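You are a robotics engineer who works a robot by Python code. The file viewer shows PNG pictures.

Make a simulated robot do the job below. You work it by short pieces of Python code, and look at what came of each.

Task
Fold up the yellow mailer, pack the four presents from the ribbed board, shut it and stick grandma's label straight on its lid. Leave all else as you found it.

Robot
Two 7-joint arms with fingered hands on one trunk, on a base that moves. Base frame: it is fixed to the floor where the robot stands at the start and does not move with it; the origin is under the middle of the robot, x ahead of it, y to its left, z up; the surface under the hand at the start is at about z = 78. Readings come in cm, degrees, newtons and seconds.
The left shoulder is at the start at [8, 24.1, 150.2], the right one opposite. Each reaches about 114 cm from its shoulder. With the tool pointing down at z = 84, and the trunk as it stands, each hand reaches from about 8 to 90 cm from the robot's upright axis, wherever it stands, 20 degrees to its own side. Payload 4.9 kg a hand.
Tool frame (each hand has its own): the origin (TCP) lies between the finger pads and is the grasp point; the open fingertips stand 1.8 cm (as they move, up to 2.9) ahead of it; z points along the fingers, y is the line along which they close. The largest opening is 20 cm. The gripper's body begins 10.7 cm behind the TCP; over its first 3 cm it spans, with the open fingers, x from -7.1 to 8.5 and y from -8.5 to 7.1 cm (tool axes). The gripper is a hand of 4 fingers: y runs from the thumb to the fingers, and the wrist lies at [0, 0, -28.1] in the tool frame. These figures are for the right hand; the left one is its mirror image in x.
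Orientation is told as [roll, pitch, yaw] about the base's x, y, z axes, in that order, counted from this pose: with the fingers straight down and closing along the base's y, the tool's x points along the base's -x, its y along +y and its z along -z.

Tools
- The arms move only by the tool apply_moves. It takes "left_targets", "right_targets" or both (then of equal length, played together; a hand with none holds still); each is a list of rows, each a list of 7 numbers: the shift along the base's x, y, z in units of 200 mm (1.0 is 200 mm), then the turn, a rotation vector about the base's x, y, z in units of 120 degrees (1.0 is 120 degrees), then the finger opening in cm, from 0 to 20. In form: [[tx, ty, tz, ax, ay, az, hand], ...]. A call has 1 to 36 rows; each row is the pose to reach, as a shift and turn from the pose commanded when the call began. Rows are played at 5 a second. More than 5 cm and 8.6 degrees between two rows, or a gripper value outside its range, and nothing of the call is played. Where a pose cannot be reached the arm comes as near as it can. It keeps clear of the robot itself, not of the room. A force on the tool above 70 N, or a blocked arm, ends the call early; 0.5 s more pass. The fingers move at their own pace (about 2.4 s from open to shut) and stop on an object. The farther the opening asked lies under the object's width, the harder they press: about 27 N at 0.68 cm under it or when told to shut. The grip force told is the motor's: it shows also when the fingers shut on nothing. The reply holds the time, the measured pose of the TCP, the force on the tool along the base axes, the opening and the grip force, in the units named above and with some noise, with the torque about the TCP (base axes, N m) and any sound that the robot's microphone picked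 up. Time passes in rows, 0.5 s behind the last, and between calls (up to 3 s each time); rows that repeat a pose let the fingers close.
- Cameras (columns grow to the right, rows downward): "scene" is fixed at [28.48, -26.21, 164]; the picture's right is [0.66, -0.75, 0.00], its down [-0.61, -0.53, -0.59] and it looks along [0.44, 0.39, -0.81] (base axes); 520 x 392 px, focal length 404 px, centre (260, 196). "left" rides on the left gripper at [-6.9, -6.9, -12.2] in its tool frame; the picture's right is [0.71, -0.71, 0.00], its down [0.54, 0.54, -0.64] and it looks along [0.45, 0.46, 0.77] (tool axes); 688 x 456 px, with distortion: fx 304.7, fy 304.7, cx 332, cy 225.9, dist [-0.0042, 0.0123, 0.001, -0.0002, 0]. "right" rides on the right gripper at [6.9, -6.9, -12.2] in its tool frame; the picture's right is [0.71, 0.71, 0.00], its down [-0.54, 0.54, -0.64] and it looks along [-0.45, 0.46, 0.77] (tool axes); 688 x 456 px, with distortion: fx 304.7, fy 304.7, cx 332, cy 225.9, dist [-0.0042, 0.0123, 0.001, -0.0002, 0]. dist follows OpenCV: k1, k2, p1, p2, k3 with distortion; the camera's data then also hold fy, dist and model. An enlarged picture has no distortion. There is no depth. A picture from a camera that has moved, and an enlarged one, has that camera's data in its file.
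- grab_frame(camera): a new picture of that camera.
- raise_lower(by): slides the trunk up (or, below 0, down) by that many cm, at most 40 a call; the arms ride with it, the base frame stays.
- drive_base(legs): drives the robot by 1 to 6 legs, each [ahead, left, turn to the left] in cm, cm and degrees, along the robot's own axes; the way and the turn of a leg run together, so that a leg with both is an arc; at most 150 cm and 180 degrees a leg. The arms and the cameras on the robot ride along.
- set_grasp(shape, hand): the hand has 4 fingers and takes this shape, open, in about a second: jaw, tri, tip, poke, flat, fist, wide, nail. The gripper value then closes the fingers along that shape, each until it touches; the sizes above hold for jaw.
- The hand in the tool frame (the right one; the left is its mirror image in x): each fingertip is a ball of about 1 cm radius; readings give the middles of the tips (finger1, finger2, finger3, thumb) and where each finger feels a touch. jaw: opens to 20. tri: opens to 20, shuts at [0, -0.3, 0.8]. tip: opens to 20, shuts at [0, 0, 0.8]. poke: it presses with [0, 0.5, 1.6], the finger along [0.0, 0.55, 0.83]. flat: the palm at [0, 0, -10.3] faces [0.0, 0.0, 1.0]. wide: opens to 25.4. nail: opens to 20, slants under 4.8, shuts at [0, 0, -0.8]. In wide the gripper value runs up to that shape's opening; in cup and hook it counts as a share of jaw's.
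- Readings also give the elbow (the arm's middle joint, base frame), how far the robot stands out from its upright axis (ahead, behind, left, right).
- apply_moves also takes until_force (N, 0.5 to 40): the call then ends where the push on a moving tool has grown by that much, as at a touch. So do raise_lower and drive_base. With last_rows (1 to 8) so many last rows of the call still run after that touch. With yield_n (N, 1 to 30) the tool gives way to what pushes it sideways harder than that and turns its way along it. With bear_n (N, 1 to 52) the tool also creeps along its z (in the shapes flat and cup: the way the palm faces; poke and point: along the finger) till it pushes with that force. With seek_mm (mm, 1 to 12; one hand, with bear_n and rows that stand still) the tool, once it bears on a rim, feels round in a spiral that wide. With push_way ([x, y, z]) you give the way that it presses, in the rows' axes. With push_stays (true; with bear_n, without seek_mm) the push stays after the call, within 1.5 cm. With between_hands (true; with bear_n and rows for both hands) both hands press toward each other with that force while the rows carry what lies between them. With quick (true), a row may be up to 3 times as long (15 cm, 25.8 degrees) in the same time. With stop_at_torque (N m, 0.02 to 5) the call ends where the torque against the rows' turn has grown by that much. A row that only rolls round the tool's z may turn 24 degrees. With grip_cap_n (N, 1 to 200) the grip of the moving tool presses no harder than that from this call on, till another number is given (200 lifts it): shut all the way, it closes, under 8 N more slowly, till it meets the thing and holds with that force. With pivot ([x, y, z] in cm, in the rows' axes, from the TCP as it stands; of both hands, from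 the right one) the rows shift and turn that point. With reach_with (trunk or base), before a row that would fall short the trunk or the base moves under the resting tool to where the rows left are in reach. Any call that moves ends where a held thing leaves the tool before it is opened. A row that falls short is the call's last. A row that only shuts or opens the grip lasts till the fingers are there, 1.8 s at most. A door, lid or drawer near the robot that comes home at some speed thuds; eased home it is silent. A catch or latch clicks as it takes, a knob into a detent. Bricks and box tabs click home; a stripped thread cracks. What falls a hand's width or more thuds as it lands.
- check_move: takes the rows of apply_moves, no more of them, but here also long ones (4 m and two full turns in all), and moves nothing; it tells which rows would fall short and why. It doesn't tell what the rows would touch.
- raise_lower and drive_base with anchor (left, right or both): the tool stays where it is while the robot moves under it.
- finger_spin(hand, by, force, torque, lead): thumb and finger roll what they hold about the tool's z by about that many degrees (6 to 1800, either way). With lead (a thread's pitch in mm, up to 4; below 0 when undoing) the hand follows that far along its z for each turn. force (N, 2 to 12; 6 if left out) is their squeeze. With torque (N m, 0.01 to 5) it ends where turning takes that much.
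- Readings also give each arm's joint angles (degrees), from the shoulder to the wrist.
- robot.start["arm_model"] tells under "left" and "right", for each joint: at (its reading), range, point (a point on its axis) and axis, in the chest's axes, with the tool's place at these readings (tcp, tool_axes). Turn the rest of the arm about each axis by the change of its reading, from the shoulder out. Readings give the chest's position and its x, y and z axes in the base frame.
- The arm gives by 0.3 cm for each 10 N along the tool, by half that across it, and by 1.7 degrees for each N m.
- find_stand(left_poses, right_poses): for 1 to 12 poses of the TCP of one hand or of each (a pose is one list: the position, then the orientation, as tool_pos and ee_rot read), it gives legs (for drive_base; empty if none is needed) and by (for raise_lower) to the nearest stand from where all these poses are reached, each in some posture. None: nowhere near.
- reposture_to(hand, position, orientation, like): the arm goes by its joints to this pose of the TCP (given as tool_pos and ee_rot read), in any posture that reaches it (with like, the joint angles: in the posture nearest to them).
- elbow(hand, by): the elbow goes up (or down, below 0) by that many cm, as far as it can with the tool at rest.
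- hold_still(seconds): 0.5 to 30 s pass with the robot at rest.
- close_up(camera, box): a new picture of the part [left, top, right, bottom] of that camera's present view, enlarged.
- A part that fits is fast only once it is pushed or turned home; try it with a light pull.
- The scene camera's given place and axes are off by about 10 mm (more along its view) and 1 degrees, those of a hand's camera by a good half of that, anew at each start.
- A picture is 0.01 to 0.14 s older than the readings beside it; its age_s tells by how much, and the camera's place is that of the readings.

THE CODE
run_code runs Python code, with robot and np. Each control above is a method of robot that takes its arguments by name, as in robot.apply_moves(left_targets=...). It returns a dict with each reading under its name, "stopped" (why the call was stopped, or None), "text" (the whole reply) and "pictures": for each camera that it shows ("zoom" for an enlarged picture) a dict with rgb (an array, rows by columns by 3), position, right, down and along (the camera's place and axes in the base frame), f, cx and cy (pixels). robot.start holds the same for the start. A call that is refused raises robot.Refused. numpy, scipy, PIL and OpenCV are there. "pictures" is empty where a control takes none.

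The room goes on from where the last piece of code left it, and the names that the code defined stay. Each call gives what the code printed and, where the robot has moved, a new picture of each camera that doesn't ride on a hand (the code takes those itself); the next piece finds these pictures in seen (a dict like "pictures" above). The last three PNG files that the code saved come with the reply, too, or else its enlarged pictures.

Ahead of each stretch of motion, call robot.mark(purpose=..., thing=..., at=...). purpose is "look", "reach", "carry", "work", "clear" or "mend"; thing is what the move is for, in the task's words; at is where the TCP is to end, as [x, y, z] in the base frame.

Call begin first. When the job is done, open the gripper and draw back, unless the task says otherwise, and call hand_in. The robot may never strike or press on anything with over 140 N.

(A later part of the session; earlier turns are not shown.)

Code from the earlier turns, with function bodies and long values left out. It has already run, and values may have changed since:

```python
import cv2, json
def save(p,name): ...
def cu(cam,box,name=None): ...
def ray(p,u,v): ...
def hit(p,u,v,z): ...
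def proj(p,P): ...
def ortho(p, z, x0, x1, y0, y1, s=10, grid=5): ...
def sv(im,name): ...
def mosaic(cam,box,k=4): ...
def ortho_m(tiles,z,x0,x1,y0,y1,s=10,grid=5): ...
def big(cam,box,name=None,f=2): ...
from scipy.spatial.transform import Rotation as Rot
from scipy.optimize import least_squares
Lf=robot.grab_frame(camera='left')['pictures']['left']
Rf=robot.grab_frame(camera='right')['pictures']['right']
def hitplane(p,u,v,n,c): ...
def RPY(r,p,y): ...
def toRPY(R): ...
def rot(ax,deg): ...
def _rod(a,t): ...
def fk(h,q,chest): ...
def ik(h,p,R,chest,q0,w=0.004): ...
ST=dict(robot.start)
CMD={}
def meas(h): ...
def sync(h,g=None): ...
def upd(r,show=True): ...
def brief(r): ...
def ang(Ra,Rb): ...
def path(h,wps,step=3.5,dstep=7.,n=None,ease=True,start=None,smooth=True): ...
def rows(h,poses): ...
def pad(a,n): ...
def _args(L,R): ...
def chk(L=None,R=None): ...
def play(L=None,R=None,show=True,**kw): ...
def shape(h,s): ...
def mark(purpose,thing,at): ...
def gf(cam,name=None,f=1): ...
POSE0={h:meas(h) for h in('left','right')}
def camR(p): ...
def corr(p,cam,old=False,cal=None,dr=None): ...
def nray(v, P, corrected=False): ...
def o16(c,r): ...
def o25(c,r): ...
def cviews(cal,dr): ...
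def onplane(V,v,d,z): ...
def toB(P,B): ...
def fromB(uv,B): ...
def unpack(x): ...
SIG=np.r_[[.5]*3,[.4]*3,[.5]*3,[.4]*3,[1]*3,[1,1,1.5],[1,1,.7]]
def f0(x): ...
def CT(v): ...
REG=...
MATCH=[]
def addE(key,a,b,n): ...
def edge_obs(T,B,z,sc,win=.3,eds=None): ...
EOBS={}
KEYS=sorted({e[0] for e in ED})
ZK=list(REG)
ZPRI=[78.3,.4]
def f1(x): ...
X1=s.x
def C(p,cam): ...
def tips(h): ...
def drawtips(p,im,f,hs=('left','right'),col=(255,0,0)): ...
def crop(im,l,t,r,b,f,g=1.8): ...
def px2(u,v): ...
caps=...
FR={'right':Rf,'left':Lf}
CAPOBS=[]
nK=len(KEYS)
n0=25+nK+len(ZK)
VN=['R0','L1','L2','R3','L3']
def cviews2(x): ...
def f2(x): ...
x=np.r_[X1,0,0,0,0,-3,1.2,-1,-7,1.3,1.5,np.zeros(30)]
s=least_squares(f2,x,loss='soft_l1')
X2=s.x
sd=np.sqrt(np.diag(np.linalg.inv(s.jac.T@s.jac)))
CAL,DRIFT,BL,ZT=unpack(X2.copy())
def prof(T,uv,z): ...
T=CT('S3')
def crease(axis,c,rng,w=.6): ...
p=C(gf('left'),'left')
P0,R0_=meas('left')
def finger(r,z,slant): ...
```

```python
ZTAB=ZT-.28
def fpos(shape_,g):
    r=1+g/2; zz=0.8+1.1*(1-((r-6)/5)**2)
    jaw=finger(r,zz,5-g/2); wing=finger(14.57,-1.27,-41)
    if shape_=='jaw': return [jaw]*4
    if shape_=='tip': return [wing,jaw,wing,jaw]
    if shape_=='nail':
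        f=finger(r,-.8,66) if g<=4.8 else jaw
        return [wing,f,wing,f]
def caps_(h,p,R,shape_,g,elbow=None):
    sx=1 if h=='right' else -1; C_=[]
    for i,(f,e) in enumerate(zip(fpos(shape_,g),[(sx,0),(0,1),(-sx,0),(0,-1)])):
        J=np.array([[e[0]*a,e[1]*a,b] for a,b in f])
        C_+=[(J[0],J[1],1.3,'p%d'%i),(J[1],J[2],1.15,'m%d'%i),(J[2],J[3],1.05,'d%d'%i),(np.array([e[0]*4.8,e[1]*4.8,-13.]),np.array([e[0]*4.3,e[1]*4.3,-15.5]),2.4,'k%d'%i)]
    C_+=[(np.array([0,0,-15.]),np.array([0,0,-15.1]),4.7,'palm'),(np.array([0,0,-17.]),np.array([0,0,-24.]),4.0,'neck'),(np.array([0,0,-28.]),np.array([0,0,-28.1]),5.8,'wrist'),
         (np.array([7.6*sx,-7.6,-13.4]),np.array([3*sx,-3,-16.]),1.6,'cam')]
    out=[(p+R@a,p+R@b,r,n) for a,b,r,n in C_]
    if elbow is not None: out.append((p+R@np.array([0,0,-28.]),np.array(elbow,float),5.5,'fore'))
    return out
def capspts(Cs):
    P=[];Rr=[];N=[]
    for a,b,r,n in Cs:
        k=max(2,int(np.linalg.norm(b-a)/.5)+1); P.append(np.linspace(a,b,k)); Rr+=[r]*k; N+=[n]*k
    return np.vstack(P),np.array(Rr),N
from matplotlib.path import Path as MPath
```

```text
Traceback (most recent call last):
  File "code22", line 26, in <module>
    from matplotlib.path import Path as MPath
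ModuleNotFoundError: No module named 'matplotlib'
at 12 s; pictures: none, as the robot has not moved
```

```python
from scipy.spatial import cKDTree
UC,VS,VE,VD,UL,UT=7.92,12.29,12.02,11.2,15.76,31.11
def sym(l): return l+[(u,-v) for u,v in l[::-1]]
POLY={'floor':sym([(-UC,VS),(UC,VS)]),'front':sym([(-15.7,VE),(-UC,VE)]),'back':sym([(UC,VE),(UL,VE)]),'lid':sym([(UL,VD),(UT,VD)]),
      'tuck':sym([(UT,10.75),(36.5,10.75),(37.8,10.2),(38.38,8.8)])}
for nm,sg in(('L',1),('R',-1)):
    m=lambda l:[(u,v*sg) for u,v in l]
    ear=[(8.2,VE),(8.2,19.05),(8.6,19.49),(13.9,19.49),(15.15,17),(15.5,VE)]
    POLY['eb'+nm]=m(ear); POLY['ef'+nm]=m([(-u,v) for u,v in ear])
    POLY['so'+nm]=m([(-8.05,VS),(-8.05,20.14),(8.05,20.14),(8.05,VS)]); POLY['st'+nm]=m([(-7.62,20.14),(-7.62,20.82),(7.62,20.82),(7.62,20.14)])
    POLY['si'+nm]=m([(-7.62,20.82),(-7.35,28.42),(7.35,28.42),(7.62,20.82)])
    POLY['d'+nm]=m([(16,VD),(16.3,12.5),(17.1,13.9),(18.4,15.2),(20.3,16.7),(22.6,18.1),(28.1,18.1),(30.55,VD)])
def samp(poly,d=.4):
    c=np.array(poly,np.float32); lo,hi=c.min(0),c.max(0); pts=[(a,b) for a in np.arange(lo[0],hi[0],d) for b in np.arange(lo[1],hi[1],d) if cv2.pointPolygonTest(c,(float(a),float(b)),False)>0]
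    for a,b in zip(c,np.roll(c,-1,0)): pts+=list(map(tuple,np.linspace(a,b,int(np.linalg.norm(b-a)/d)+2)))
    return np.array(pts)
SAMP={k:samp(v) for k,v in POLY.items()}
TREE={'front':('floor','u',-UC,1),'back':('floor','u',UC,-1),'lid':('back','u',UL,-1),'tuck':('lid','u',UT,-1)}
for nm,sg in(('L',1),('R',-1)):
    TREE.update({'ef'+nm:('front','v',sg*VE,sg),'eb'+nm:('back','v',sg*VE,sg),'so'+nm:('floor','v',sg*VS,sg),'st'+nm:('so'+nm,'v',sg*20.14,sg),'si'+nm:('st'+nm,'v',sg*20.82,sg),'d'+nm:('lid','v',sg*VD,sg)})
def frame(k,A,B=None):
    if k=='floor':
        B=BL if B is None else B; return rot('z',B[2]+1e-9),np.array([B[0],B[1],ZT-.14])
    par,ax,c,sg=TREE[k]; R,t=frame(par,A,B); o=np.array([c,0,0.]) if ax=='u' else np.array([0,c,0.]); Ri=rot('y' if ax=='u' else 'x',sg*A.get(k,0)+1e-9)
    return R@Ri,t+R@(o-Ri@o)
def W_(k,A,u,v,w=0,B=None):
    R,t=frame(k,A,B); return R@np.array([u,v,w],float)+t
def BW(u,v,h): return np.r_[fromB([u,v],BL),ZTAB+h]
def BR(R): return rot('z',BL[2]+1e-9)@R
def panelpts(k,A):
    R,t=frame(k,A); return np.c_[SAMP[k],np.zeros(len(SAMP[k]))]@R.T+t
def clear(Cs,A,skip=(),top=4,lim=2.0,other=None):
    P,Rr,N=capspts(Cs); out=[]
    for k in POLY:
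        if k in skip: continue
        d=cKDTree(panelpts(k,A)).query(P)[0]-Rr-.14
        for nm in set(N):
            m=d[[n==nm for n in N]].min()
            if m<lim: out.append((round(float(m),1),nm,k))
    for nm,d in(('table',np.where(P[:,0]>41,P[:,2]-ZTAB,99)),('lwall',81.3-P[:,1]),('bwall',102.3-P[:,0])):
        d=d-Rr; i=d.argmin()
        if d[i]<lim and nm not in skip: out.append((round(float(d[i]),1),N[i],nm))
    if other is not None:
        Q,Rq,Nq=capspts(other); D=np.linalg.norm(P[:,None]-Q[None],axis=2)-Rr[:,None]-Rq[None]; i,j=np.unravel_index(D.argmin(),D.shape)
        if D[i,j]<lim+4: out.append((round(float(D[i,j]),1),N[i],'other:'+Nq[j]))
    return sorted(out)[:top]
def tilt(tx,ty,yaw):
    """wrist leans tx deg toward +x, ty deg toward +y"""
    a=np.array([np.tan(np.radians(tx)),np.tan(np.radians(ty)),1]); a/=np.linalg.norm(a); ax=np.cross([0,0,1.],a)
    return (rot(ax,np.degrees(np.arccos(a[2]))) if np.linalg.norm(ax)>1e-9 else np.eye(3))@RPY(0,0,yaw)
def rest(R,u,v,shape_='jaw',g=0,h=.28):
    """TCP so that the lowest tip rests at height h, tip cluster centred on (u,v)"""
    T_=np.array([[1,0,.8],[0,1,.8],[-1,0,.8],[0,-1,.8]])@R.T
    return BW(u,v,h+1)-np.r_[T_[:,:2].mean(0),T_[:,2].min()]
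CH=lambda:np.array(ST['chest position'],float)
def nail_front(th,v=10,tl=-6,ins=0,along=0):
    R=BR(tilt(tl,0,-90)); 
    A={'front':th}; e=W_('front',A,-15.7+along,v,-.14)
    nail=np.array([0,-3.35+.8,.4])
    return e-R@nail+BR(np.eye(3))@np.array([ins,0,0]),R
for yaw in(-45,-135,45):
  for (u,v,tx,ty) in[(2,-8,10,-30),(0,-8,-22,-30),(0,-8,-12,-40)]:
    R=tilt(tx,ty,yaw); p=rest(R,u,v); q,e=ik('right',p,R,CH(),np.array(ST['right_joint angles'])); el=fk('right',q,CH())[2][3]
    Cs=caps_('right',p,R,'jaw',0,el); pl,Rl=nail_front(120,along=1.2)
    print(yaw,u,v,tx,ty,q.round(),round(e,1),el.round())
    print('    front120',clear(Cs,{'front':120},skip=('floor','table'),other=caps_('left',pl,Rl,'nail',4.7),top=3),'\n    back115',clear(Cs,{'front':90,'back':115},skip=('floor','table'),top=3))
```

```text
-45 2 -8 10 -30 [ -21.   13.   26.   80.   24. -103.  -46.] 0.0 [ 28.   8. 107.]
    front120 [(2.4, 'p0', 'other:d0')] 
    back115 [(-2.3, 'k0', 'dR'), (-1.9, 'k3', 'dR'), (-1.7, 'k0', 'lid')]
-45 0 -8 -22 -30 [-15.  -9.  12. 102.  30. -72. -45.] 0.0 [ 12.   3. 105.]
    front120 [(-1.2, 'm0', 'front'), (-1.2, 'p3', 'efR'), (-0.5, 'p0', 'front')] 
    back115 [(-0.5, 'k1', 'dR'), (-0.4, 'k1', 'lid'), (-0.3, 'p3', 'efR')]
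-45 0 -8 -12 -40 [-15.  -2.  19.  93.  41. -84. -51.] 0.0 [ 17.   4. 105.]
    front120 [(-1.2, 'p3', 'efR'), (-0.7, 'm0', 'front'), (-0.6, 'p0', 'front')] 
    back115 [(-2.4, 'k1', 'dR'), (-1.3, 'p1', 'dR'), (-1.1, 'palm', 'dR')]
-135 2 -8 10 -30 [ -32.   15.   41.   80.   19. -104.   41.] 0.0 [ 29.  10. 108.]
    front120 [(2.4, 'p3', 'other:d0')] 
    back115 [(-2.3, 'k3', 'dR'), (-1.9, 'k2', 'dR'), (-1.7, 'k3', 'lid')]
-135 0 -8 -22 -30 [ -8.  -9.   6. 102.  29. -73.  44.] 0.0 [ 12.   4. 105.]
    front120 [(-1.2, 'm3', 'front'), (-1.2, 'p2', 'efR'), (-0.5, 'p3', 'front')] 
    back115 [(-0.5, 'k0', 'dR'), (-0.4, 'k0', 'lid'), (-0.3, 'p2', 'efR')]
-135 0 -8 -12 -40 [-13.  -2.  18.  93.  41. -84.  39.] 0.0 [ 17.   4. 105.]
    front120 [(-1.2, 'p2', 'efR'), (-0.7, 'm3', 'front'), (-0.6, 'p3', 'front')] 
    back115 [(-2.4, 'k0', 'dR'), (-1.3, 'p0', 'dR'), (-1.1, 'palm', 'dR')]
45 2 -8 10 -30 [ -13.   12.   16.   80.   26. -102. -134.] 0.0 [ 28.   7. 107.]
    front120 [(2.4, 'p1', 'other:d0')] 
    back115 [(-2.3, 'k1', 'dR'), (-1.9, 'k0', 'dR'), (-1.7, 'k1', 'lid')]
45 0 -8 -22 -30 [ -23.   -9.   18.  102.   31.  -71. -134.] 0.0 [ 12.   2. 105.]
    front120 [(-1.2, 'm1', 'front'), (-1.2, 'p0', 'efR'), (-0.5, 'p1', 'front')] 
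    back115 [(-0.5, 'k2', 'dR'), (-0.4, 'k2', 'lid'), (-0.3, 'p0', 'efR')]
45 0 -8 -12 -40 [ -16.   -2.   21.   93.   41.  -84. -141.] 0.0 [ 17.   4. 105.]
    front120 [(-1.2, 'p0', 'efR'), (-0.7, 'm1', 'front'), (-0.6, 'p1', 'front')] 
    back115 [(-2.4, 'k2', 'dR'), (-1.3, 'p2', 'dR'), (-1.1, 'palm', 'dR')]
at 12 s; pictures: none, as the robot has not moved
```

```python
Rh=tilt(5,-30,-45); ph=rest(Rh,2,-8)
pl,Rl=nail_front(0,ins=-1.0); print(pl,ph)
R=path('right',[(ph+[0,0,5],Rh,0),(ph+[0,0,1.2],Rh,0)],n=15)
L=path('left',[(pl+[0,0,1.6],Rl,4.7)],n=15)
chk(L,R)
mark('reach','yellow mailer',ph)
play(L,R)
mark('work','yellow mailer',ph)
r=play(None,[tuple(CMD['right'])]*4,bear_n=14,push_way=[0,0,-1],push_stays=True)
print(tips('right').round(2),ST['right_fingertips'],tips('left').round(2))
gf('left','a.png',1.5); gf('right','b.png',1.5)
```

```text
[48.89409854 37.21072226 78.98446269] [65.27079443 18.91194539 80.696912  ]
check: every row is in reach
left fingertips at the last pose, as now bent (base frame): [[48.9, 22.7, 81.8], [52.1, 37.4, 81.7], [48.7, 51.9, 81.9], [45.6, 37.3, 81.0]]
right fingertips at the last pose, as now bent (base frame): [[57.5, 25.8, 85.7], [72.9, 26.1, 84.6], [72.6, 12.8, 76.9], [57.2, 12.4, 78.0]]
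t 16.2 stopped: None | left joints allow a turn about the tool's z of: [200.0, -100.0] / right joints allow a turn about the tool's z of: [290.0, -120.0]
   L [49.11, 37.32, 80.6] [6.2, 0.3, -89.6] F [0.3, 0.1, -0.4] op 4.66 gf 0.0 q [-2, -15, -21, 113, -8, -93, 20] el [7, 52, 106]
   R [65.21, 18.84, 81.98] [19.3, 23.9, -40.9] F [-0.1, 0.5, 0.4] op 0.0 gf 0.0 q [-60, 27, 86, 88, -1, -106, -67] el [29, 21, 110]
t 17.4 stopped: None | left_mean force: [0.41, -0.16, 0.01] / right_mean force: [0.09, -0.04, 1.28] / right_still pressing with: 14 / right joints allow a turn about the tool's z of: [290.0, -120.0]
   L [49.06, 37.32, 80.62] [6.2, 0.3, -89.6] F [-0.1, -0.7, 0.2] op 4.66 gf 0.1 q [-2, -15, -21, 113, -8, -93, 20] el [7, 52, 106]
   R [65.1, 18.8, 80.59] [19.4, 24.0, -40.9] F [0.6, -0.2, 6.6] op 0.0 gf 27.0 q [-59, 26, 86, 86, 0, -104, -67] el [29, 20, 110]
[[64.5  19.82 80.04]
 [65.79 19.88 79.99]
 [65.63 18.84 79.44]
 [64.33 18.57 79.59]] [[0.8, 0.04, 1.03], [-0.07, 0.99, 1.01], [-0.81, 0.06, 0.97], [-0.01, -1.0, 0.8]] [[49.02 22.76 81.84]
 [52.19 37.31 81.77]
 [48.87 51.9  81.94]
 [45.73 37.37 81.04]]
at 17 s; pictures: scene, a.png, b.png
```

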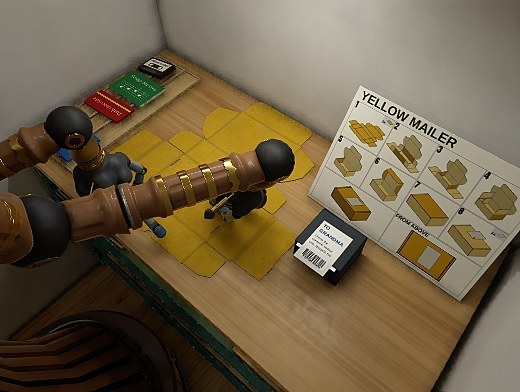

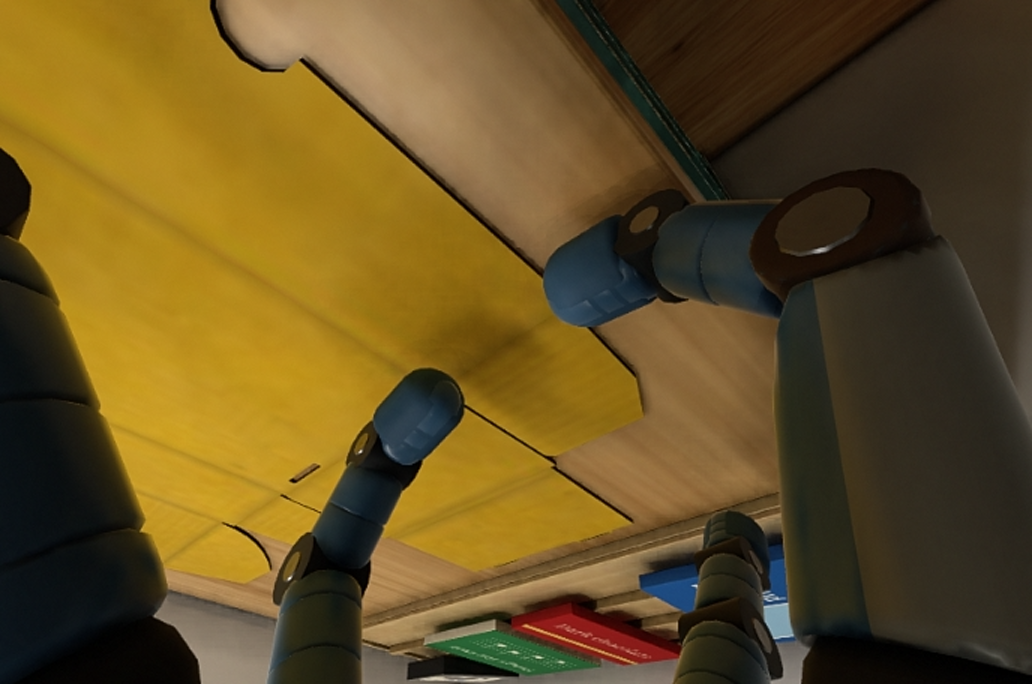

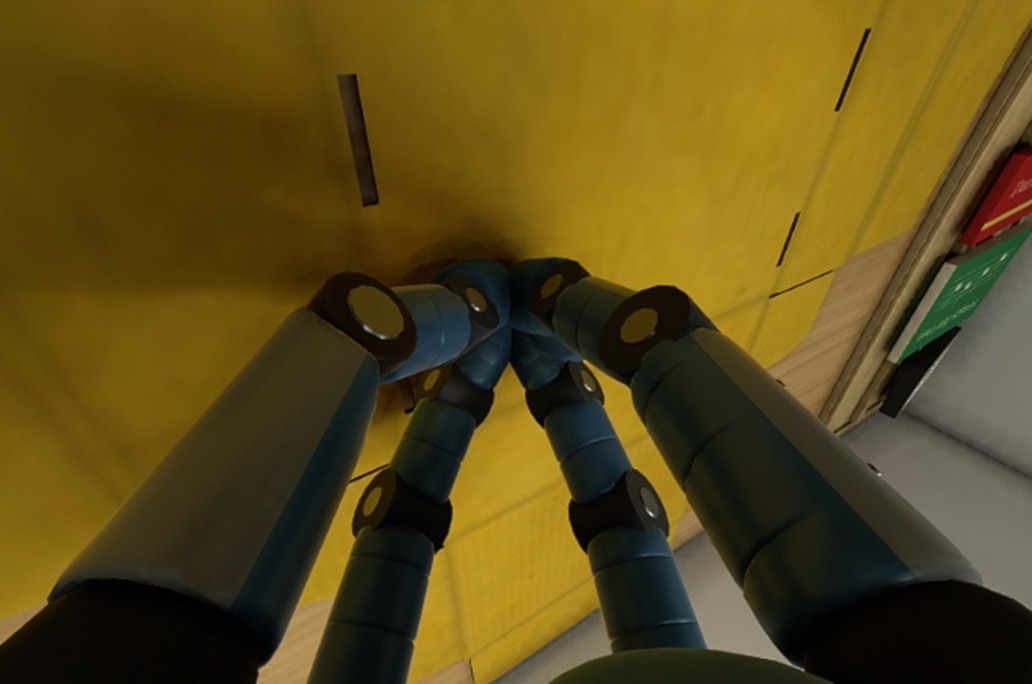

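```python
ZT=78.48; ZTAB=ZT-.28
def line(h,d,n,R=None,g=None):
    p,R0_,g0=CMD[h]; return path(h,[(p+np.array(d,float),R,g)],n=n,ease=False)
mark('reach','front wall of the yellow mailer',CMD['left'][0]+[0,0,-1.7])
r=play(line('left',[0,0,-2.2],10),until_force=2.0)
print(tips('left').round(2),ST['left_fingertips']); print(r['text'])
```

```text
t 20.1 stopped: stopped in row 10 (left hand): the force on the tool changed by as much as was asked; the commanded pose now lies on the row's line, as far along as the tool got | left_touch: [-, -, -, [-0.01, -3.38, 0.1]] / right_still pressing with: 14 / left joints allow a turn about the tool's z of: [200.0, -100.0] / stopped in row 10 (left hand): the force on the tool changed by as much as was asked; the commanded pose now lies on the row's line, as far along as the tool got
   L [49.06, 37.36, 78.57] [6.1, 0.2, -89.6] F [-0.2, -0.4, 0.6] op 4.66 gf 0.0 q [-2, -15, -20, 110, -7, -91, 20] el [7, 52, 106]
   R [65.11, 18.8, 80.57] [19.2, 24.1, -41.0] F [-2.8, -1.8, 13.3] op 0.0 gf 26.8 q [-59, 27, 86, 85, -1, -104, -67] el [29, 20, 110]
[[49.02 22.8  79.81]
 [52.2  37.35 79.71]
 [48.88 51.94 79.87]
 [45.74 37.42 79.  ]] [[-14.55, 0.0, -1.3], [-0.03, 3.24, -0.8], [14.59, 0.05, -1.25], [0.08, -3.26, -0.78]]
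clock: 20.1
left_tool_pos: [49.06, 37.36, 78.57]
left_ee_rot: [6.1, 0.2, -89.6]
left_ft_force: [-0.2, -0.4, 0.6]
left_moment: [0.03, 0.01, 0.01]
left_opening: 4.66
left_grasp_force: 0.0
left_shape: nail
left_fingertips: [[-14.55, 0.0, -1.3], [-0.03, 3.24, -0.8], [14.59, 0.05, -1.25], [0.08, -3.26, -0.78]]
left_touch: [-, -, -, [-0.01, -3.38, 0.1]]
left_joint angles: [-1.7, -14.6, -20.2, 110.2, -7.4, -90.7, 20.4]
left_elbow: [7.09, 51.95, 105.97]
right_tool_pos: [65.11, 18.8, 80.57]
right_ee_rot: [19.2, 24.1, -41.0]
right_ft_force: [-2.8, -1.8, 13.3]
right_still pressing with: 14
right_moment: [-0.07, 0.12, 0.05]
right_opening: 0.0
right_grasp_force: 26.8
right_shape: jaw
right_fingertips: [[0.8, 0.04, 1.03], [-0.07, 0.99, 1.01], [-0.81, 0.06, 0.97], [-0.01, -1.0, 0.8]]
right_joint angles: [-58.9, 26.6, 86.0, 85.2, -0.7, -103.8, -67.2]
right_elbow: [28.99, 20.5, 110.09]
left joints allow a turn about the tool's z of: [200.0, -100.0]
trunk travel left (down, up): [-52.0, 32.0]
robot x, y, heading: [6.97, 28.93, 0.7]
stands out: [66.2, 30.0, 32.2, 34.8]
chest position: [7.14, 28.97, 150.15]
chest axes: [[0.9999, 0.0102, -0.0014], [-0.0102, 0.9999, -0.0001], [0.0014, 0.0002, 1.0]]
stopped in row 10 (left hand): the force on the tool changed by as much as was asked; the commanded pose now lies on the row's line, as far along as the tool got
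at 20 s; pictures: scene
```

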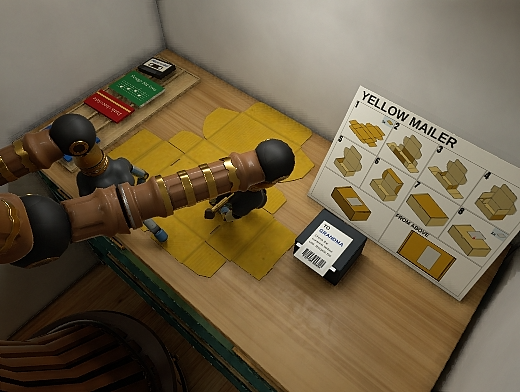

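```python
mark('work','front wall of the yellow mailer',CMD['left'][0]+[1.5,0,0])
r=play(line('left',[1.7,0,-.03],9),until_force=3.0)
print(tips('left').round(2),ST['left_fingertips'],ST['left_moment'])
big('left',[300,110,472,224],'a.png',1.5)
```

```text
t 22.3 stopped: stopped in row 8 (left hand): the force on the tool changed by as much as was asked; the commanded pose now lies on the row's line, as far along as the tool got | left_touch: [-, -, -, [-0.1, -3.14, 0.24]] / right_still pressing with: 14 / left joints allow a turn about the tool's z of: [200.0, -120.0] / stopped in row 8 (left hand): the force on the tool changed by as much as was asked; the commanded pose now lies on the row's line, as far along as the tool got
   L [50.2, 37.55, 78.51] [6.1, 0.2, -89.6] F [-0.4, -0.5, 1.5] op 4.63 gf 0.1 q [-2, -13, -20, 109, -7, -91, 20] el [8, 52, 106]
   R [65.13, 18.81, 80.56] [19.4, 23.9, -41.0] F [-1.8, -1.5, 13.0] op 0.0 gf 27.1 q [-59, 27, 86, 85, -1, -104, -67] el [29, 20, 110]
[[50.16 22.99 79.75]
 [53.34 37.54 79.65]
 [50.02 52.13 79.81]
 [46.88 37.61 78.94]] [[-14.55, 0.0, -1.3], [-0.03, 3.24, -0.8], [14.59, 0.05, -1.25], [0.08, -3.26, -0.78]] [-0.01, 0.01, -0.01]
at 22 s; pictures: scene, a.png
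```

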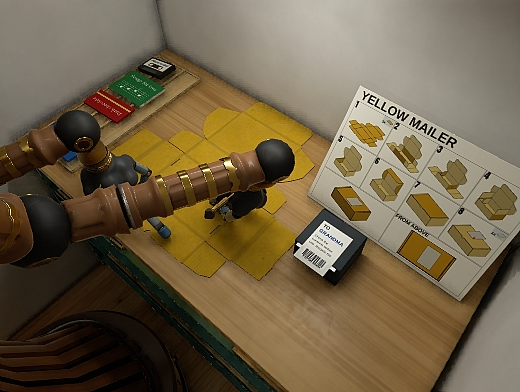

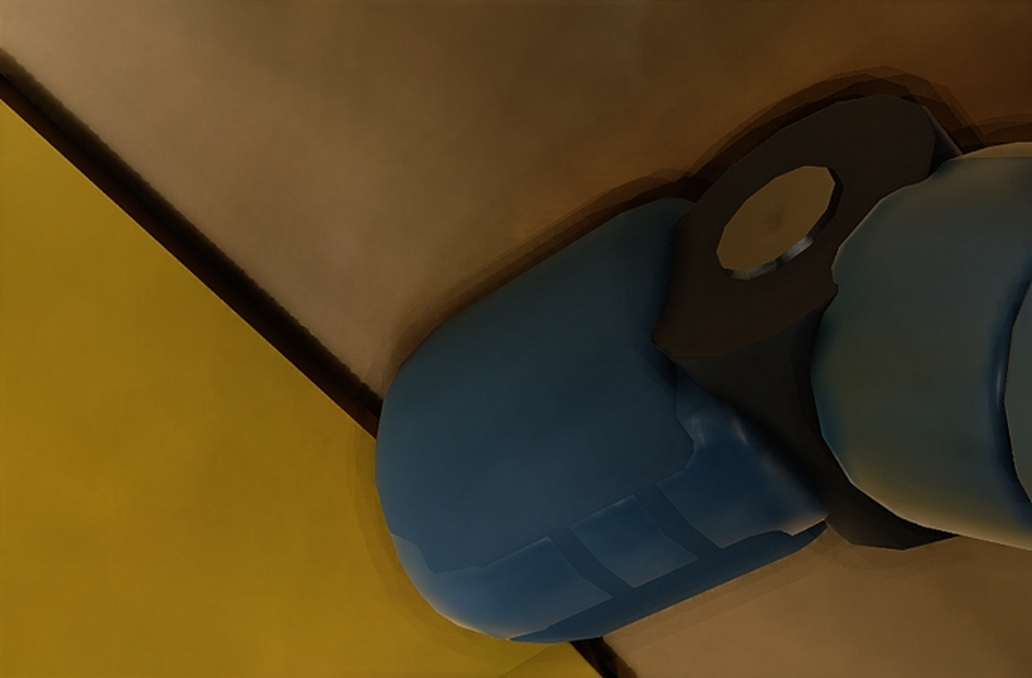

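```python
def tiles(cam,box,k=3): return [C(p,cam) for p in mosaic(cam,box,k)]
T=tiles('left',[100,0,560,400],4)
sv(ortho_m(T,ZT,44,60,28,50,50,grid=1),'a.png')
eds=[('front',np.array([-15.7,2.]),np.array([-15.7,8.]),np.array([-1.,0])),('earo',np.array([-13.6,19.49]),np.array([-8.8,19.49]),np.array([0,1.])),('sidef',np.array([-8.05,14]),np.array([-8.05,19.]),np.array([-1,0.])),('innerf',np.array([-7.6,21.5]),np.array([-7.37,28.]),np.array([-1,0.]))]
for k,n,P in edge_obs(T,BL,ZT,1,.5,eds): print(k,toB(P,BL).round(2),end='; ')
```

```text
front [-15.6   2. ]; front [-15.6    2.86]; front [-15.6    3.71]; front [-15.59   6.29]; front [-15.58   7.14]; front [-15.58   8.  ]; earo [-13.6   19.86]; earo [-12.64  19.85]; earo [-11.68  19.84]; earo [-10.72  19.84]; earo [-9.76 19.84]; earo [-8.8  19.83]; sidef [-7.87 14.  ]; sidef [-7.86 14.83]; sidef [-7.86 15.67]; sidef [-7.85 16.5 ]; sidef [-7.85 17.33]; sidef [-7.85 18.17]; sidef [-7.84 19.  ]; innerf [-7.42 21.5 ]; innerf [-7.37 22.31]; innerf [-7.32 23.13]; innerf [-7.27 23.94]; innerf [-7.24 24.75]; innerf [-7.2  25.56]; innerf [-7.16 26.38]; innerf [-7.12 27.19];
at 22 s; pictures: a.png
```

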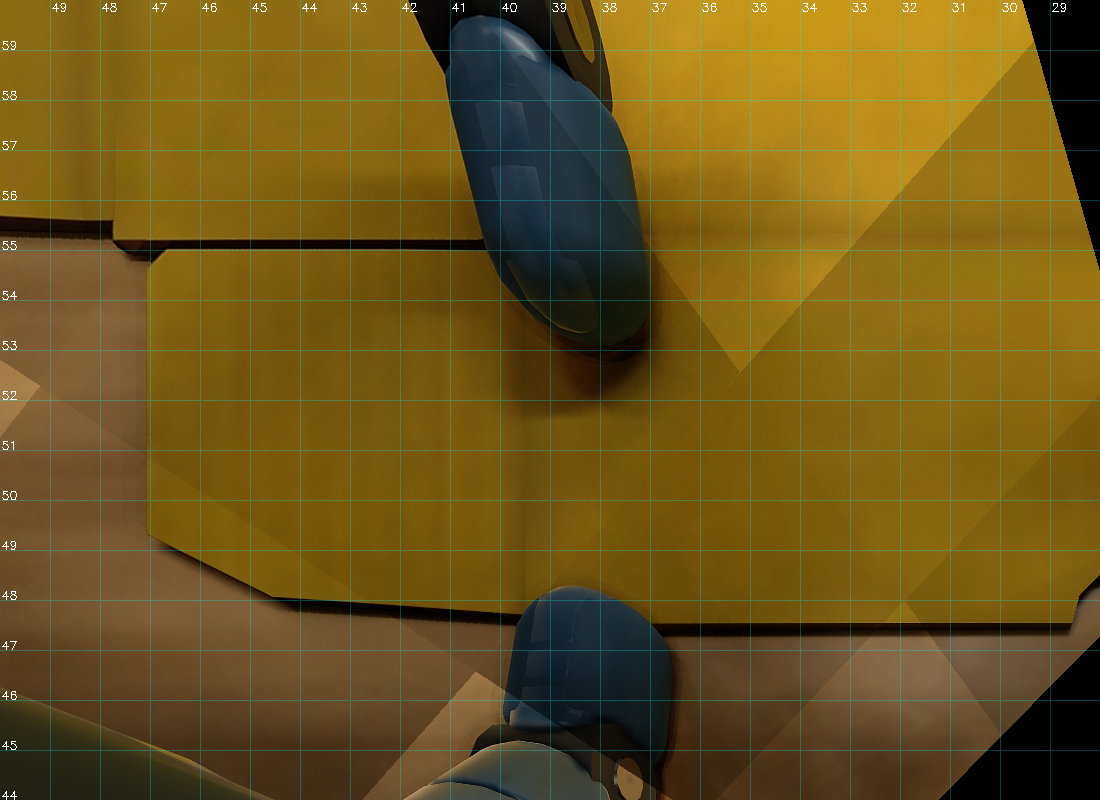

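```python
P=line('left',[.25,0,-.04],2)
r=play(pad(P,5),until_force=8.0)
print(tips('left').round(2),ST['left_fingertips'],ST['left_moment'])
def earlift():
    T=tiles('left',[100,0,560,400],4); o=edge_obs(T,BL,ZT,1,.7,eds)
    for key in('front','earo','sidef'): print(key,np.array([toB(P,BL) for k,n,P in o if k==key]).round(2).tolist())
    return T
T=earlift(); big('left',[300,110,472,224],'a.png',1.5)
```

```text
t 23.6 stopped: None | left_mean force: [-3.98, 2.22, 2.95] / left_touch: [-, -, -, [-0.16, -2.98, 0.2]] / right_mean force: [-1.36, -1.83, 13.5] / right_still pressing with: 14 / left joints allow a turn about the tool's z of: [200.0, -130.0]
   L [50.39, 37.49, 78.51] [5.9, 0.2, -89.8] F [-4.2, 2.4, 2.0] op 4.63 gf 0.0 q [-2, -13, -20, 109, -7, -91, 20] el [9, 52, 106]
   R [65.13, 18.81, 80.56] [19.3, 24.0, -41.1] F [-1.0, -1.3, 13.2] op 0.0 gf 27.0 q [-59, 27, 86, 85, -1, -104, -67] el [29, 20, 110]
[[50.31 22.94 79.75]
 [53.53 37.47 79.64]
 [50.26 52.08 79.81]
 [46.91 37.5  78.94]] [[-14.55, 0.0, -1.3], [-0.03, 3.24, -0.8], [14.59, 0.05, -1.25], [0.02, -3.42, -0.79]] [-0.03, 0.07, -0.06]
front [[-15.55, 2.0], [-15.55, 2.86], [-15.55, 3.71], [-15.54, 6.29], [-15.53, 7.14], [-15.53, 8.0]]
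earo [[-13.6, 20.06], [-11.68, 20.05], [-10.72, 20.04], [-9.76, 20.04], [-8.8, 20.03]]
sidef [[-7.69, 14.0], [-7.69, 14.83], [-7.68, 15.67], [-7.68, 16.5], [-7.68, 17.33], [-7.67, 18.17], [-7.68, 19.0]]
at 24 s; pictures: scene, a.png
```

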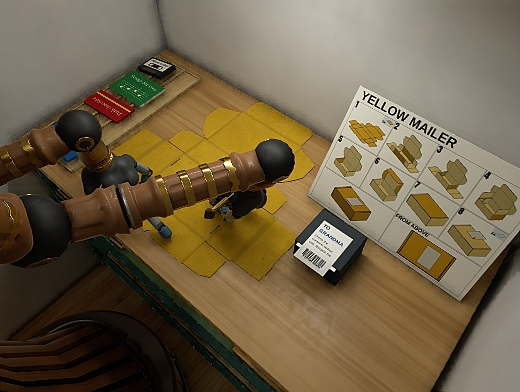

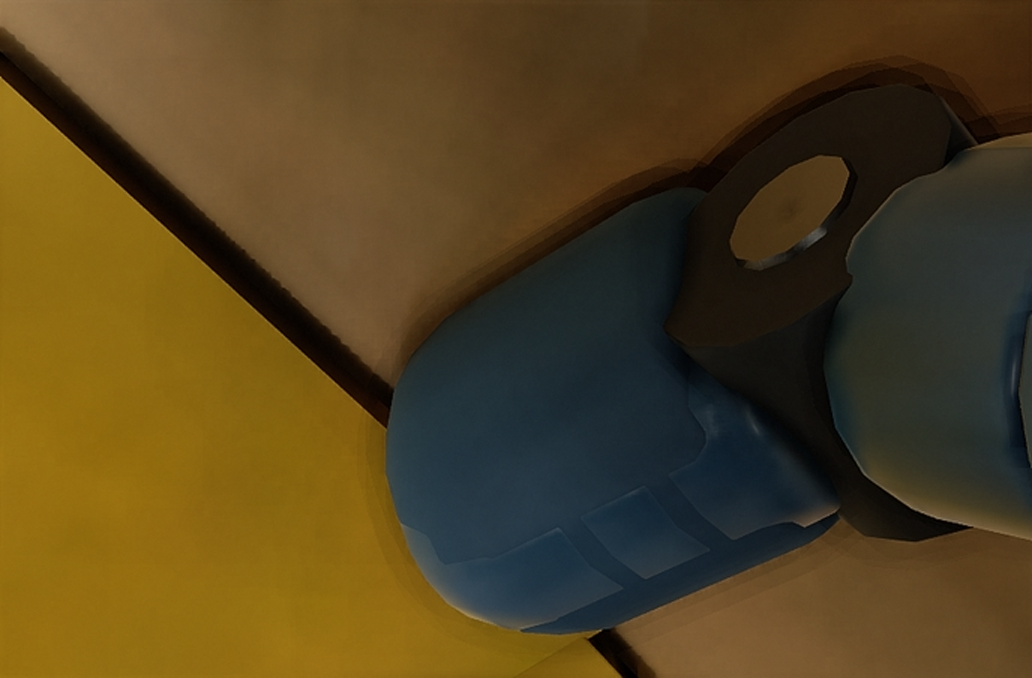

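```python
ZT=78.38; ZTAB=78.08
def arcpts(p0,c,axis,degs):
    return [c+rot(axis,d+1e-9)@(p0-c) for d in degs]
pc,Rc_,g=CMD['left']; off=Rc_@np.array([0,-2.65,.2]); n0_=pc+off; hinge=BW(-UC,10,.15); axv=BR(np.eye(3))[:,1]
print(n0_,hinge)
FA=dict(n0=n0_.copy(),off=off.copy(),R=Rc_.copy(),hinge=hinge)
P=[(q-off,Rc_,g) for q in arcpts(n0_,hinge,axv,[2,5,9,14,20])]
mark('work','front wall of the yellow mailer',P[-1][0])
r=play(pad(P,7))
print(ST['left_fingertips'],ST['left_moment'])
gf('left','a.png',1.5); big('scene',[110,150,250,290],'b.png')
```

```text
[47.83630925 37.53342988 77.98953555] [55.17976004 37.2494083  78.23      ]
t 25.1 stopped: None | left_mean force: [-0.15, -0.29, 0.8] / right_mean force: [-1.13, -0.48, 14.01] / right_still pressing with: 14 / left joints allow a turn about the tool's z of: [200.0, -150.0]
   L [50.76, 37.43, 80.97] [6.3, 0.2, -89.6] F [0.5, 1.1, -0.1] op 4.64 gf 0.0 q [-2, -12, -20, 112, -7, -94, 20] el [9, 52, 105]
   R [65.18, 18.89, 80.52] [19.4, 23.9, -40.9] F [-0.7, -0.4, 14.4] op 0.0 gf 26.9 q [-59, 26, 86, 85, 0, -104, -67] el [29, 20, 110]
[[-14.55, 0.0, -1.3], [-0.03, 3.24, -0.8], [14.59, 0.05, -1.25], [0.0, -3.34, -0.8]] [0.03, -0.01, 0.0]
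at 25 s; pictures: scene, a.png, b.png
```

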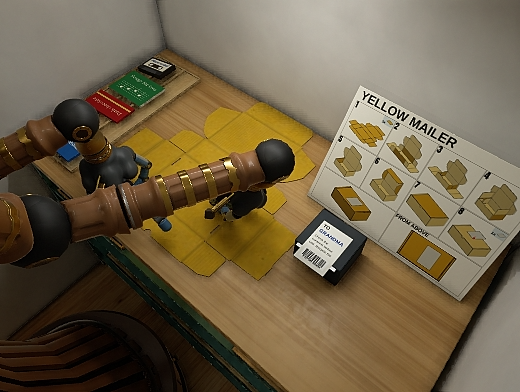

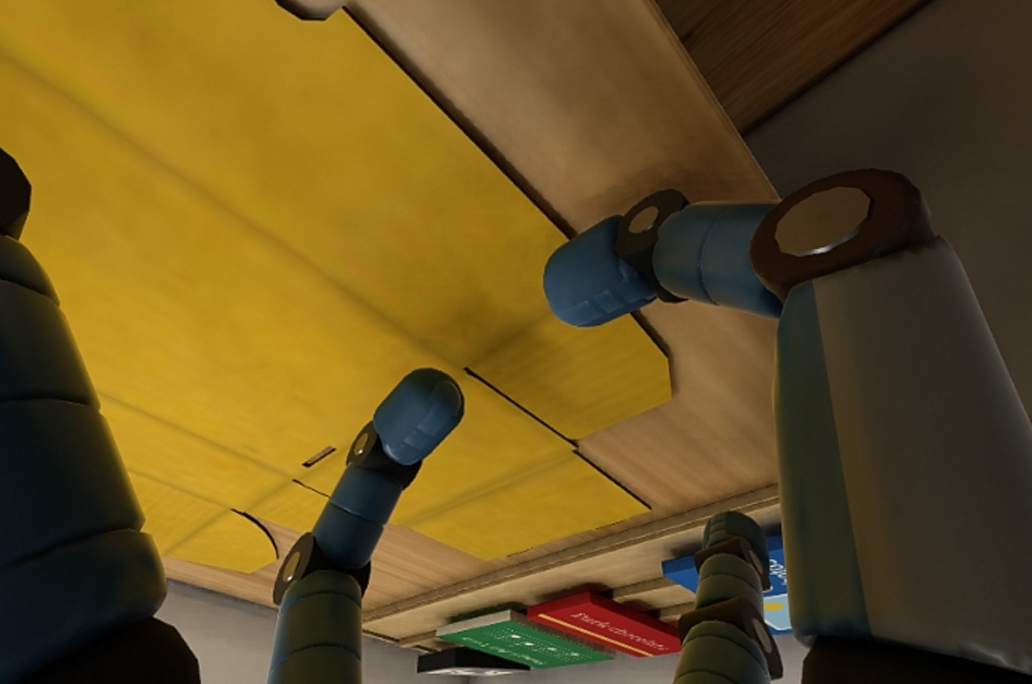

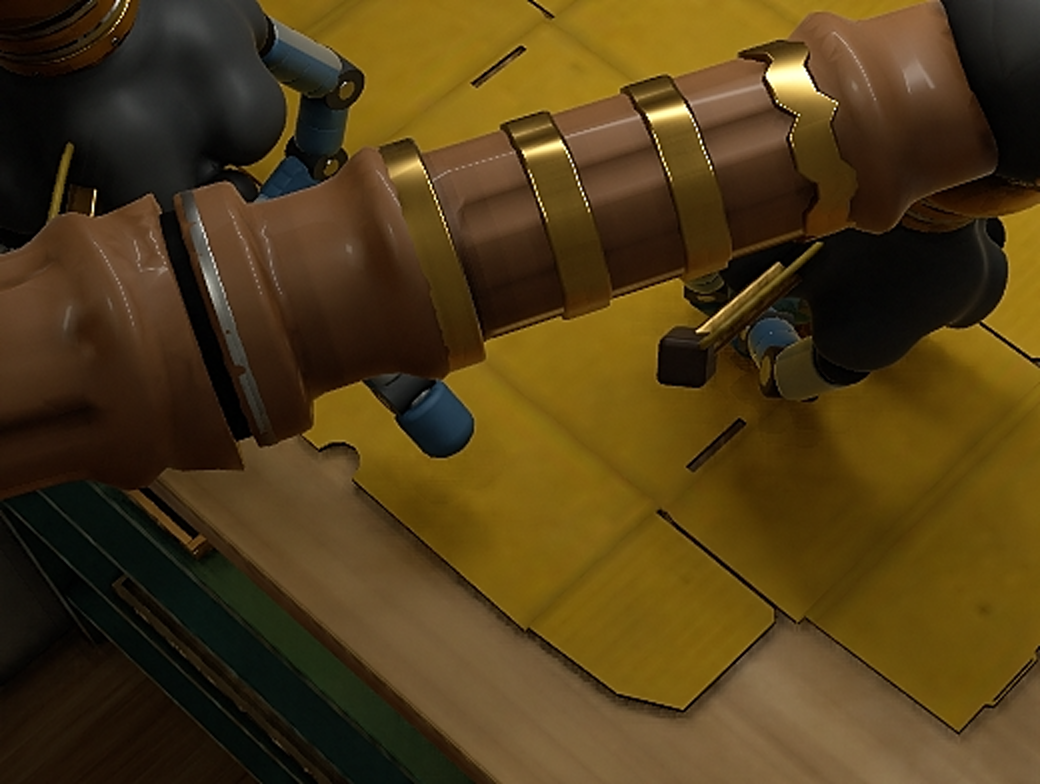

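```python
T=earlift()
Sx=[C(p,'scene') for p in mosaic('scene',[130,190,300,290],5)]
edsR=[('front',np.array([-15.7,-2.]),np.array([-15.7,-11.]),np.array([-1.,0])),('earo',np.array([-13.6,-19.49]),np.array([-8.8,-19.49]),np.array([0,-1.])),('inner_o',np.array([-2,-28.42]),np.array([2,-28.42]),np.array([0,-1.])),('innerf',np.array([-7.6,-21.5]),np.array([-7.37,-28.]),np.array([-1,0.]))]
for nm,TT in(('now',Sx),('before',CT('S3'))):
    o=edge_obs(TT,BL,78.6,1,.7,edsR)
    for key in('front','earo','inner_o','innerf'): print(nm,key,np.array([toB(P,BL) for k,n,P in o if k==key]).round(2)[::2].tolist())
big('left',[400,190,515,266],'a.png',1.5); big('scene',[170,230,257,295],'b.png')
```

```text
front [[-15.52, 3.71], [-15.51, 4.57], [-15.5, 5.43], [-15.49, 6.29], [-15.46, 8.0]]
earo [[-13.6, 19.94], [-11.68, 20.08], [-10.72, 20.04], [-9.76, 20.0], [-8.8, 19.97]]
sidef [[-7.72, 14.0], [-7.71, 14.83], [-7.69, 15.67], [-7.69, 16.5], [-7.68, 17.33], [-7.67, 18.17], [-7.66, 19.0]]
now front [[-15.49, -2.0], [-15.51, -3.64], [-15.54, -5.27], [-15.55, -6.91], [-15.58, -8.55], [-15.59, -10.18]]
now earo [[-13.6, -19.24], [-11.68, -19.27], [-9.76, -19.32]]
now inner_o [[-2.0, -28.35], [-0.0, -28.37], [2.0, -28.39]]
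now innerf [[-7.67, -21.5], [-7.58, -24.75], [-7.53, -26.37], [-7.48, -28.0]]
before front [[-15.7, -2.0], [-15.69, -3.64], [-15.7, -5.27], [-15.69, -6.91], [-15.7, -8.55], [-15.7, -10.18]]
before earo [[-13.6, -19.5], [-11.68, -19.5], [-9.76, -19.5]]
before inner_o [[-2.0, -28.42], [-0.0, -28.41], [2.0, -28.42]]
before innerf [[-7.6, -21.5], [-7.54, -23.13], [-7.48, -24.75], [-7.41, -26.38], [-7.35, -28.0]]
at 25 s; pictures: a.png, b.png
```

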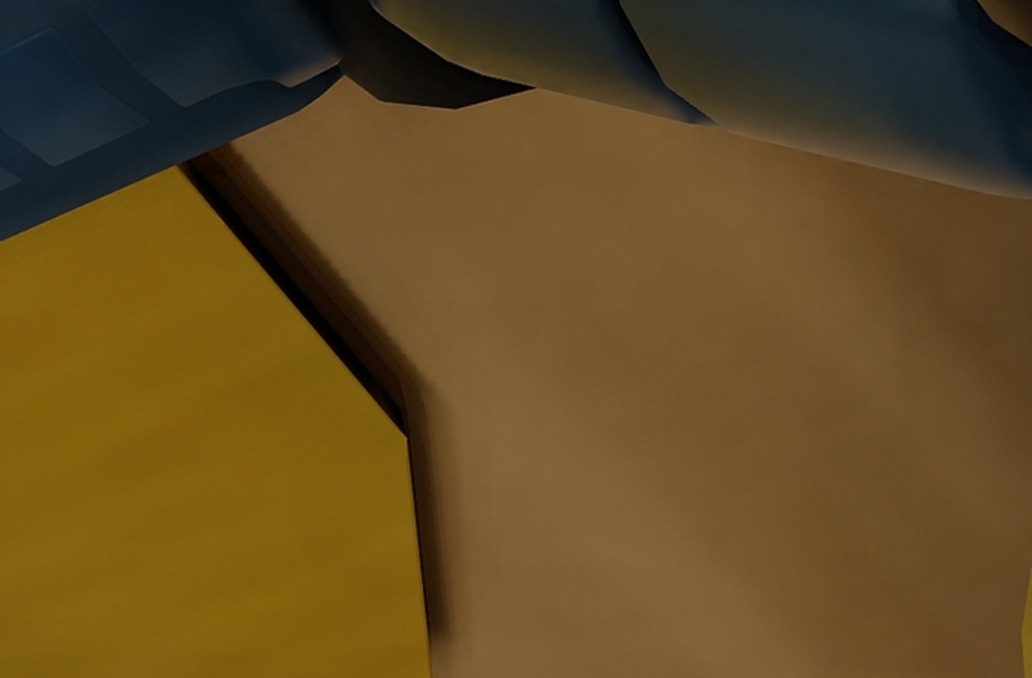

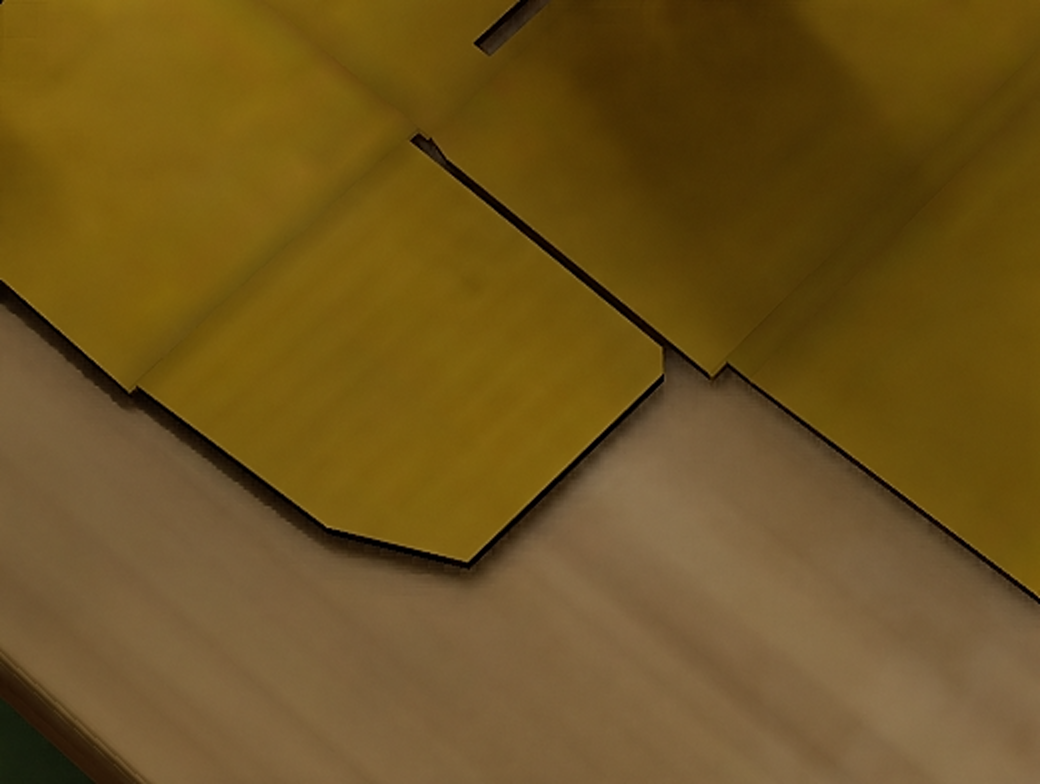

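```python
ED2=[]
def _a(key,a,b,n):
    for sg in(1,-1): ED2.append((key+('L' if sg>0 else 'R'),np.array([a[0],a[1]*sg]),np.array([b[0],b[1]*sg]),np.array([n[0],n[1]*sg],float)))
for su in(1,-1):
    _a('slot_i',(su*2.9,11.46),(su*5.5,11.46),(0,1)); _a('slot_a',(su*2.54,11.62),(su*2.54,11.76),(su,0)); _a('slot_b',(su*5.83,11.62),(su*5.83,11.76),(-su,0))
    _a('inner_s',(su*7.6,21.5),(su*7.36,28.),(su,0.037))
_a('inner_o',(-2,28.42),(2,28.42),(0,1)); _a('dust_o',(23.5,18.1),(27.6,18.1),(0,1)); _a('tuck_s',(32.5,10.75),(36,10.75),(0,1)); _a('tuck_e',(38.38,1),(38.38,8),(1,0))
def fitB(T,z,keys=None,B0=None,win=.5):
    B=np.array(BL if B0 is None else B0,float); E=[e for e in ED2 if keys is None or any(e[0].startswith(k) for k in keys)]
    for it in range(2):
        ob=[]
        for e in E: ob+=[(e[1]@n,n,P) for k,n,P in edge_obs(T,B,z,1,win if it==0 else .25,[e])]
        if len(ob)<5: print('few',len(ob)); return B
        c=np.array([o[0] for o in ob]);n=np.array([o[1] for o in ob]);P=np.array([o[2] for o in ob])
        s=least_squares(lambda b:np.r_[((toB(P,b)*n).sum(1)-c)/.04,(b-B)/[1,1,2]],B,loss='soft_l1'); B=s.x
    print('fitB',B.round(2),len(ob),np.median(abs(s.fun))*.04); return B
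Sx=[C(p,'scene') for p in mosaic('scene',[90,95,320,290],4)]
BL=fitB(Sx,78.6)
mark('mend','front wall of the yellow mailer',[49.5,37.5,78.6])
play(None,[tuple(CMD['right'])]*3,bear_n=24,push_way=[0,0,-1],push_stays=True)
Rl=BR(tilt(-4,0,-90)); tc=np.array([0,-3.3,-.8])
def thumb_at(c,R): return np.array(c)-R@tc
e=BW(-15.7,10,0); c0=np.r_[e[:2]+[-1.45,0],79.02]
P=path('left',[(thumb_at(c0+[0,0,1.0],Rl),Rl,4.7),(thumb_at(c0,Rl),Rl,4.7)],n=5)
play(P); print(tips('left').round(2),e)
r=play(line('left',[1.0,0,-.02],6),until_force=3.5); print(tips('left').round(2),ST['left_fingertips'])
big('left',[300,110,472,224],'a.png',1.5)
```

```text
fitB [63.35 27.36 -0.32] 88 0.006828335883152903
t 26.0 stopped: None | left_mean force: [-0.01, -0.03, -0.17] / right_mean force: [-1.28, -1.0, 21.01] / right_still pressing with: 24 / right joints allow a turn about the tool's z of: [280.0, -120.0]
   L [50.71, 37.39, 80.93] [6.3, 0.2, -89.6] F [0.0, -0.5, -0.3] op 4.64 gf 0.0 q [-2, -12, -20, 112, -7, -94, 20] el [9, 52, 105]
   R [65.15, 18.86, 80.48] [19.3, 24.1, -40.9] F [-2.0, -2.1, 26.2] op 0.0 gf 27.0 q [-59, 26, 86, 85, 0, -104, -67] el [29, 20, 110]
t 27.3 stopped: None | left_touch: [-, -, -, [0.05, -3.22, 0.08]] / right_still pressing with: 24 / left joints allow a turn about the tool's z of: [200.0, -130.0]
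   L [49.51, 37.4, 78.42] [4.1, -0.1, -90.1] F [-0.7, -0.1, 1.8] op 4.64 gf 0.0 q [-1, -13, -20, 109, -6, -93, 20] el [8, 52, 106]
   R [65.15, 18.86, 80.48] [19.3, 24.1, -40.9] F [-1.6, -1.6, 25.0] op 0.0 gf 27.2 q [-59, 26, 86, 85, 0, -104, -67] el [29, 20, 110]
[[49.39 22.85 79.74]
 [52.68 37.37 79.45]
 [49.5  51.99 79.64]
 [46.25 37.39 79.04]] [47.70310939 37.44736219 78.08      ]
t 29.0 stopped: None | left_touch: [-, -, -, [-0.04, -2.92, 0.05]] / right_still pressing with: 24 / left joints allow a turn about the tool's z of: [200.0, -160.0]
   L [50.47, 37.42, 78.49] [4.2, -0.1, -90.1] F [-2.0, 0.9, 2.0] op 4.67 gf 0.1 q [-1, -12, -20, 108, -5, -93, 20] el [10, 52, 106]
   R [65.15, 18.86, 80.48] [19.3, 24.1, -40.9] F [-1.9, -1.2, 24.5] op 0.0 gf 26.8 q [-59, 26, 86, 85, 0, -104, -67] el [29, 20, 110]
[[50.35 22.87 79.81]
 [53.64 37.39 79.53]
 [50.45 52.01 79.71]
 [47.04 37.4  78.99]] [[-14.55, 0.0, -1.3], [-0.03, 3.24, -0.8], [14.59, 0.05, -1.25], [-0.03, -3.38, -0.75]]
at 29 s; pictures: scene, a.png
```

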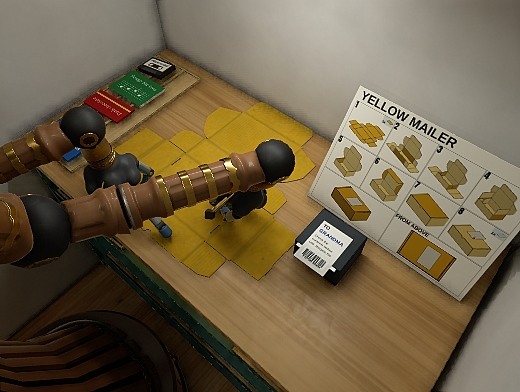

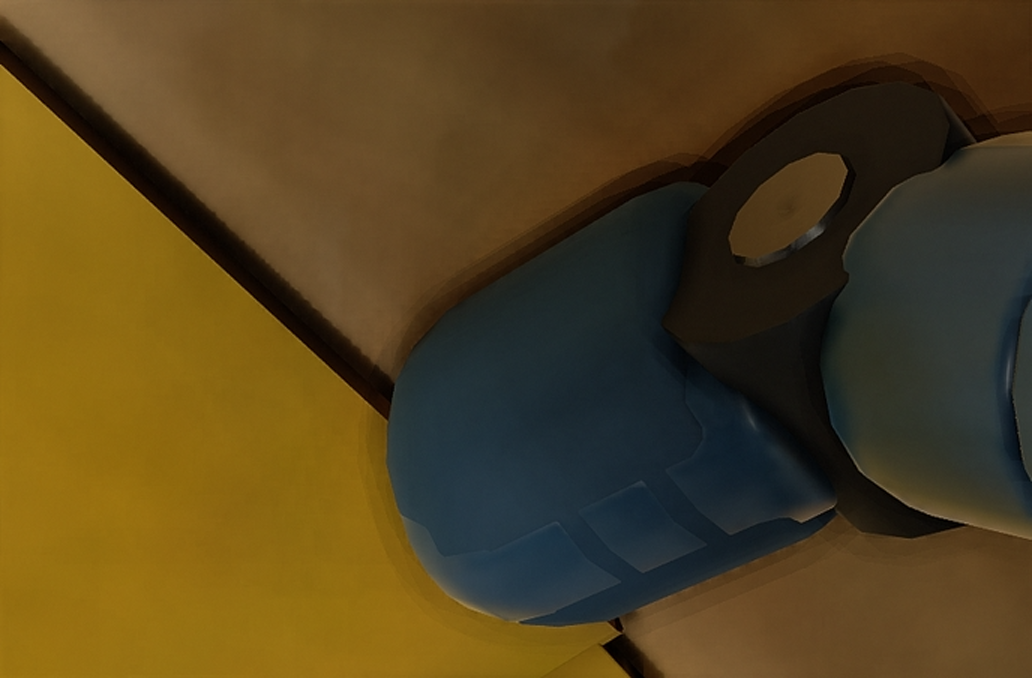

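```python
T=earlift()
Sx=[C(p,'scene') for p in mosaic('scene',[90,95,320,290],4)]
BL=fitB(Sx,78.6)
o=edge_obs(Sx,BL,78.6,1,.7,edsR)
for key in('front','earo','inner_o','innerf'): print(key,np.array([toB(P,BL) for k,n,P in o if k==key]).round(2)[::2].tolist())
big('left',[400,190,515,266],'a.png',1.5)
```

```text
front [[-15.64, 2.0], [-15.64, 2.86], [-15.63, 6.29], [-15.62, 7.14], [-15.62, 8.0]]
earo [[-13.6, 19.81], [-11.68, 19.81], [-10.72, 19.81], [-9.76, 19.81], [-8.8, 19.8]]
sidef [[-7.83, 14.0], [-7.82, 14.83], [-7.82, 15.67], [-7.82, 16.5], [-7.82, 17.33], [-7.82, 18.17], [-7.82, 19.0]]
fitB [63.35 27.36 -0.32] 88 0.0060711226683185515
front [[-15.69, -2.0], [-15.69, -6.91], [-15.69, -8.55], [-15.7, -10.18]]
earo [[-13.6, -19.49], [-11.68, -19.5], [-9.76, -19.49]]
inner_o [[-2.0, -28.43], [-0.0, -28.42], [2.0, -28.43]]
innerf [[-7.59, -21.5], [-7.54, -23.13], [-7.47, -24.75], [-7.41, -26.37], [-7.35, -28.0]]
at 29 s; pictures: a.png
```

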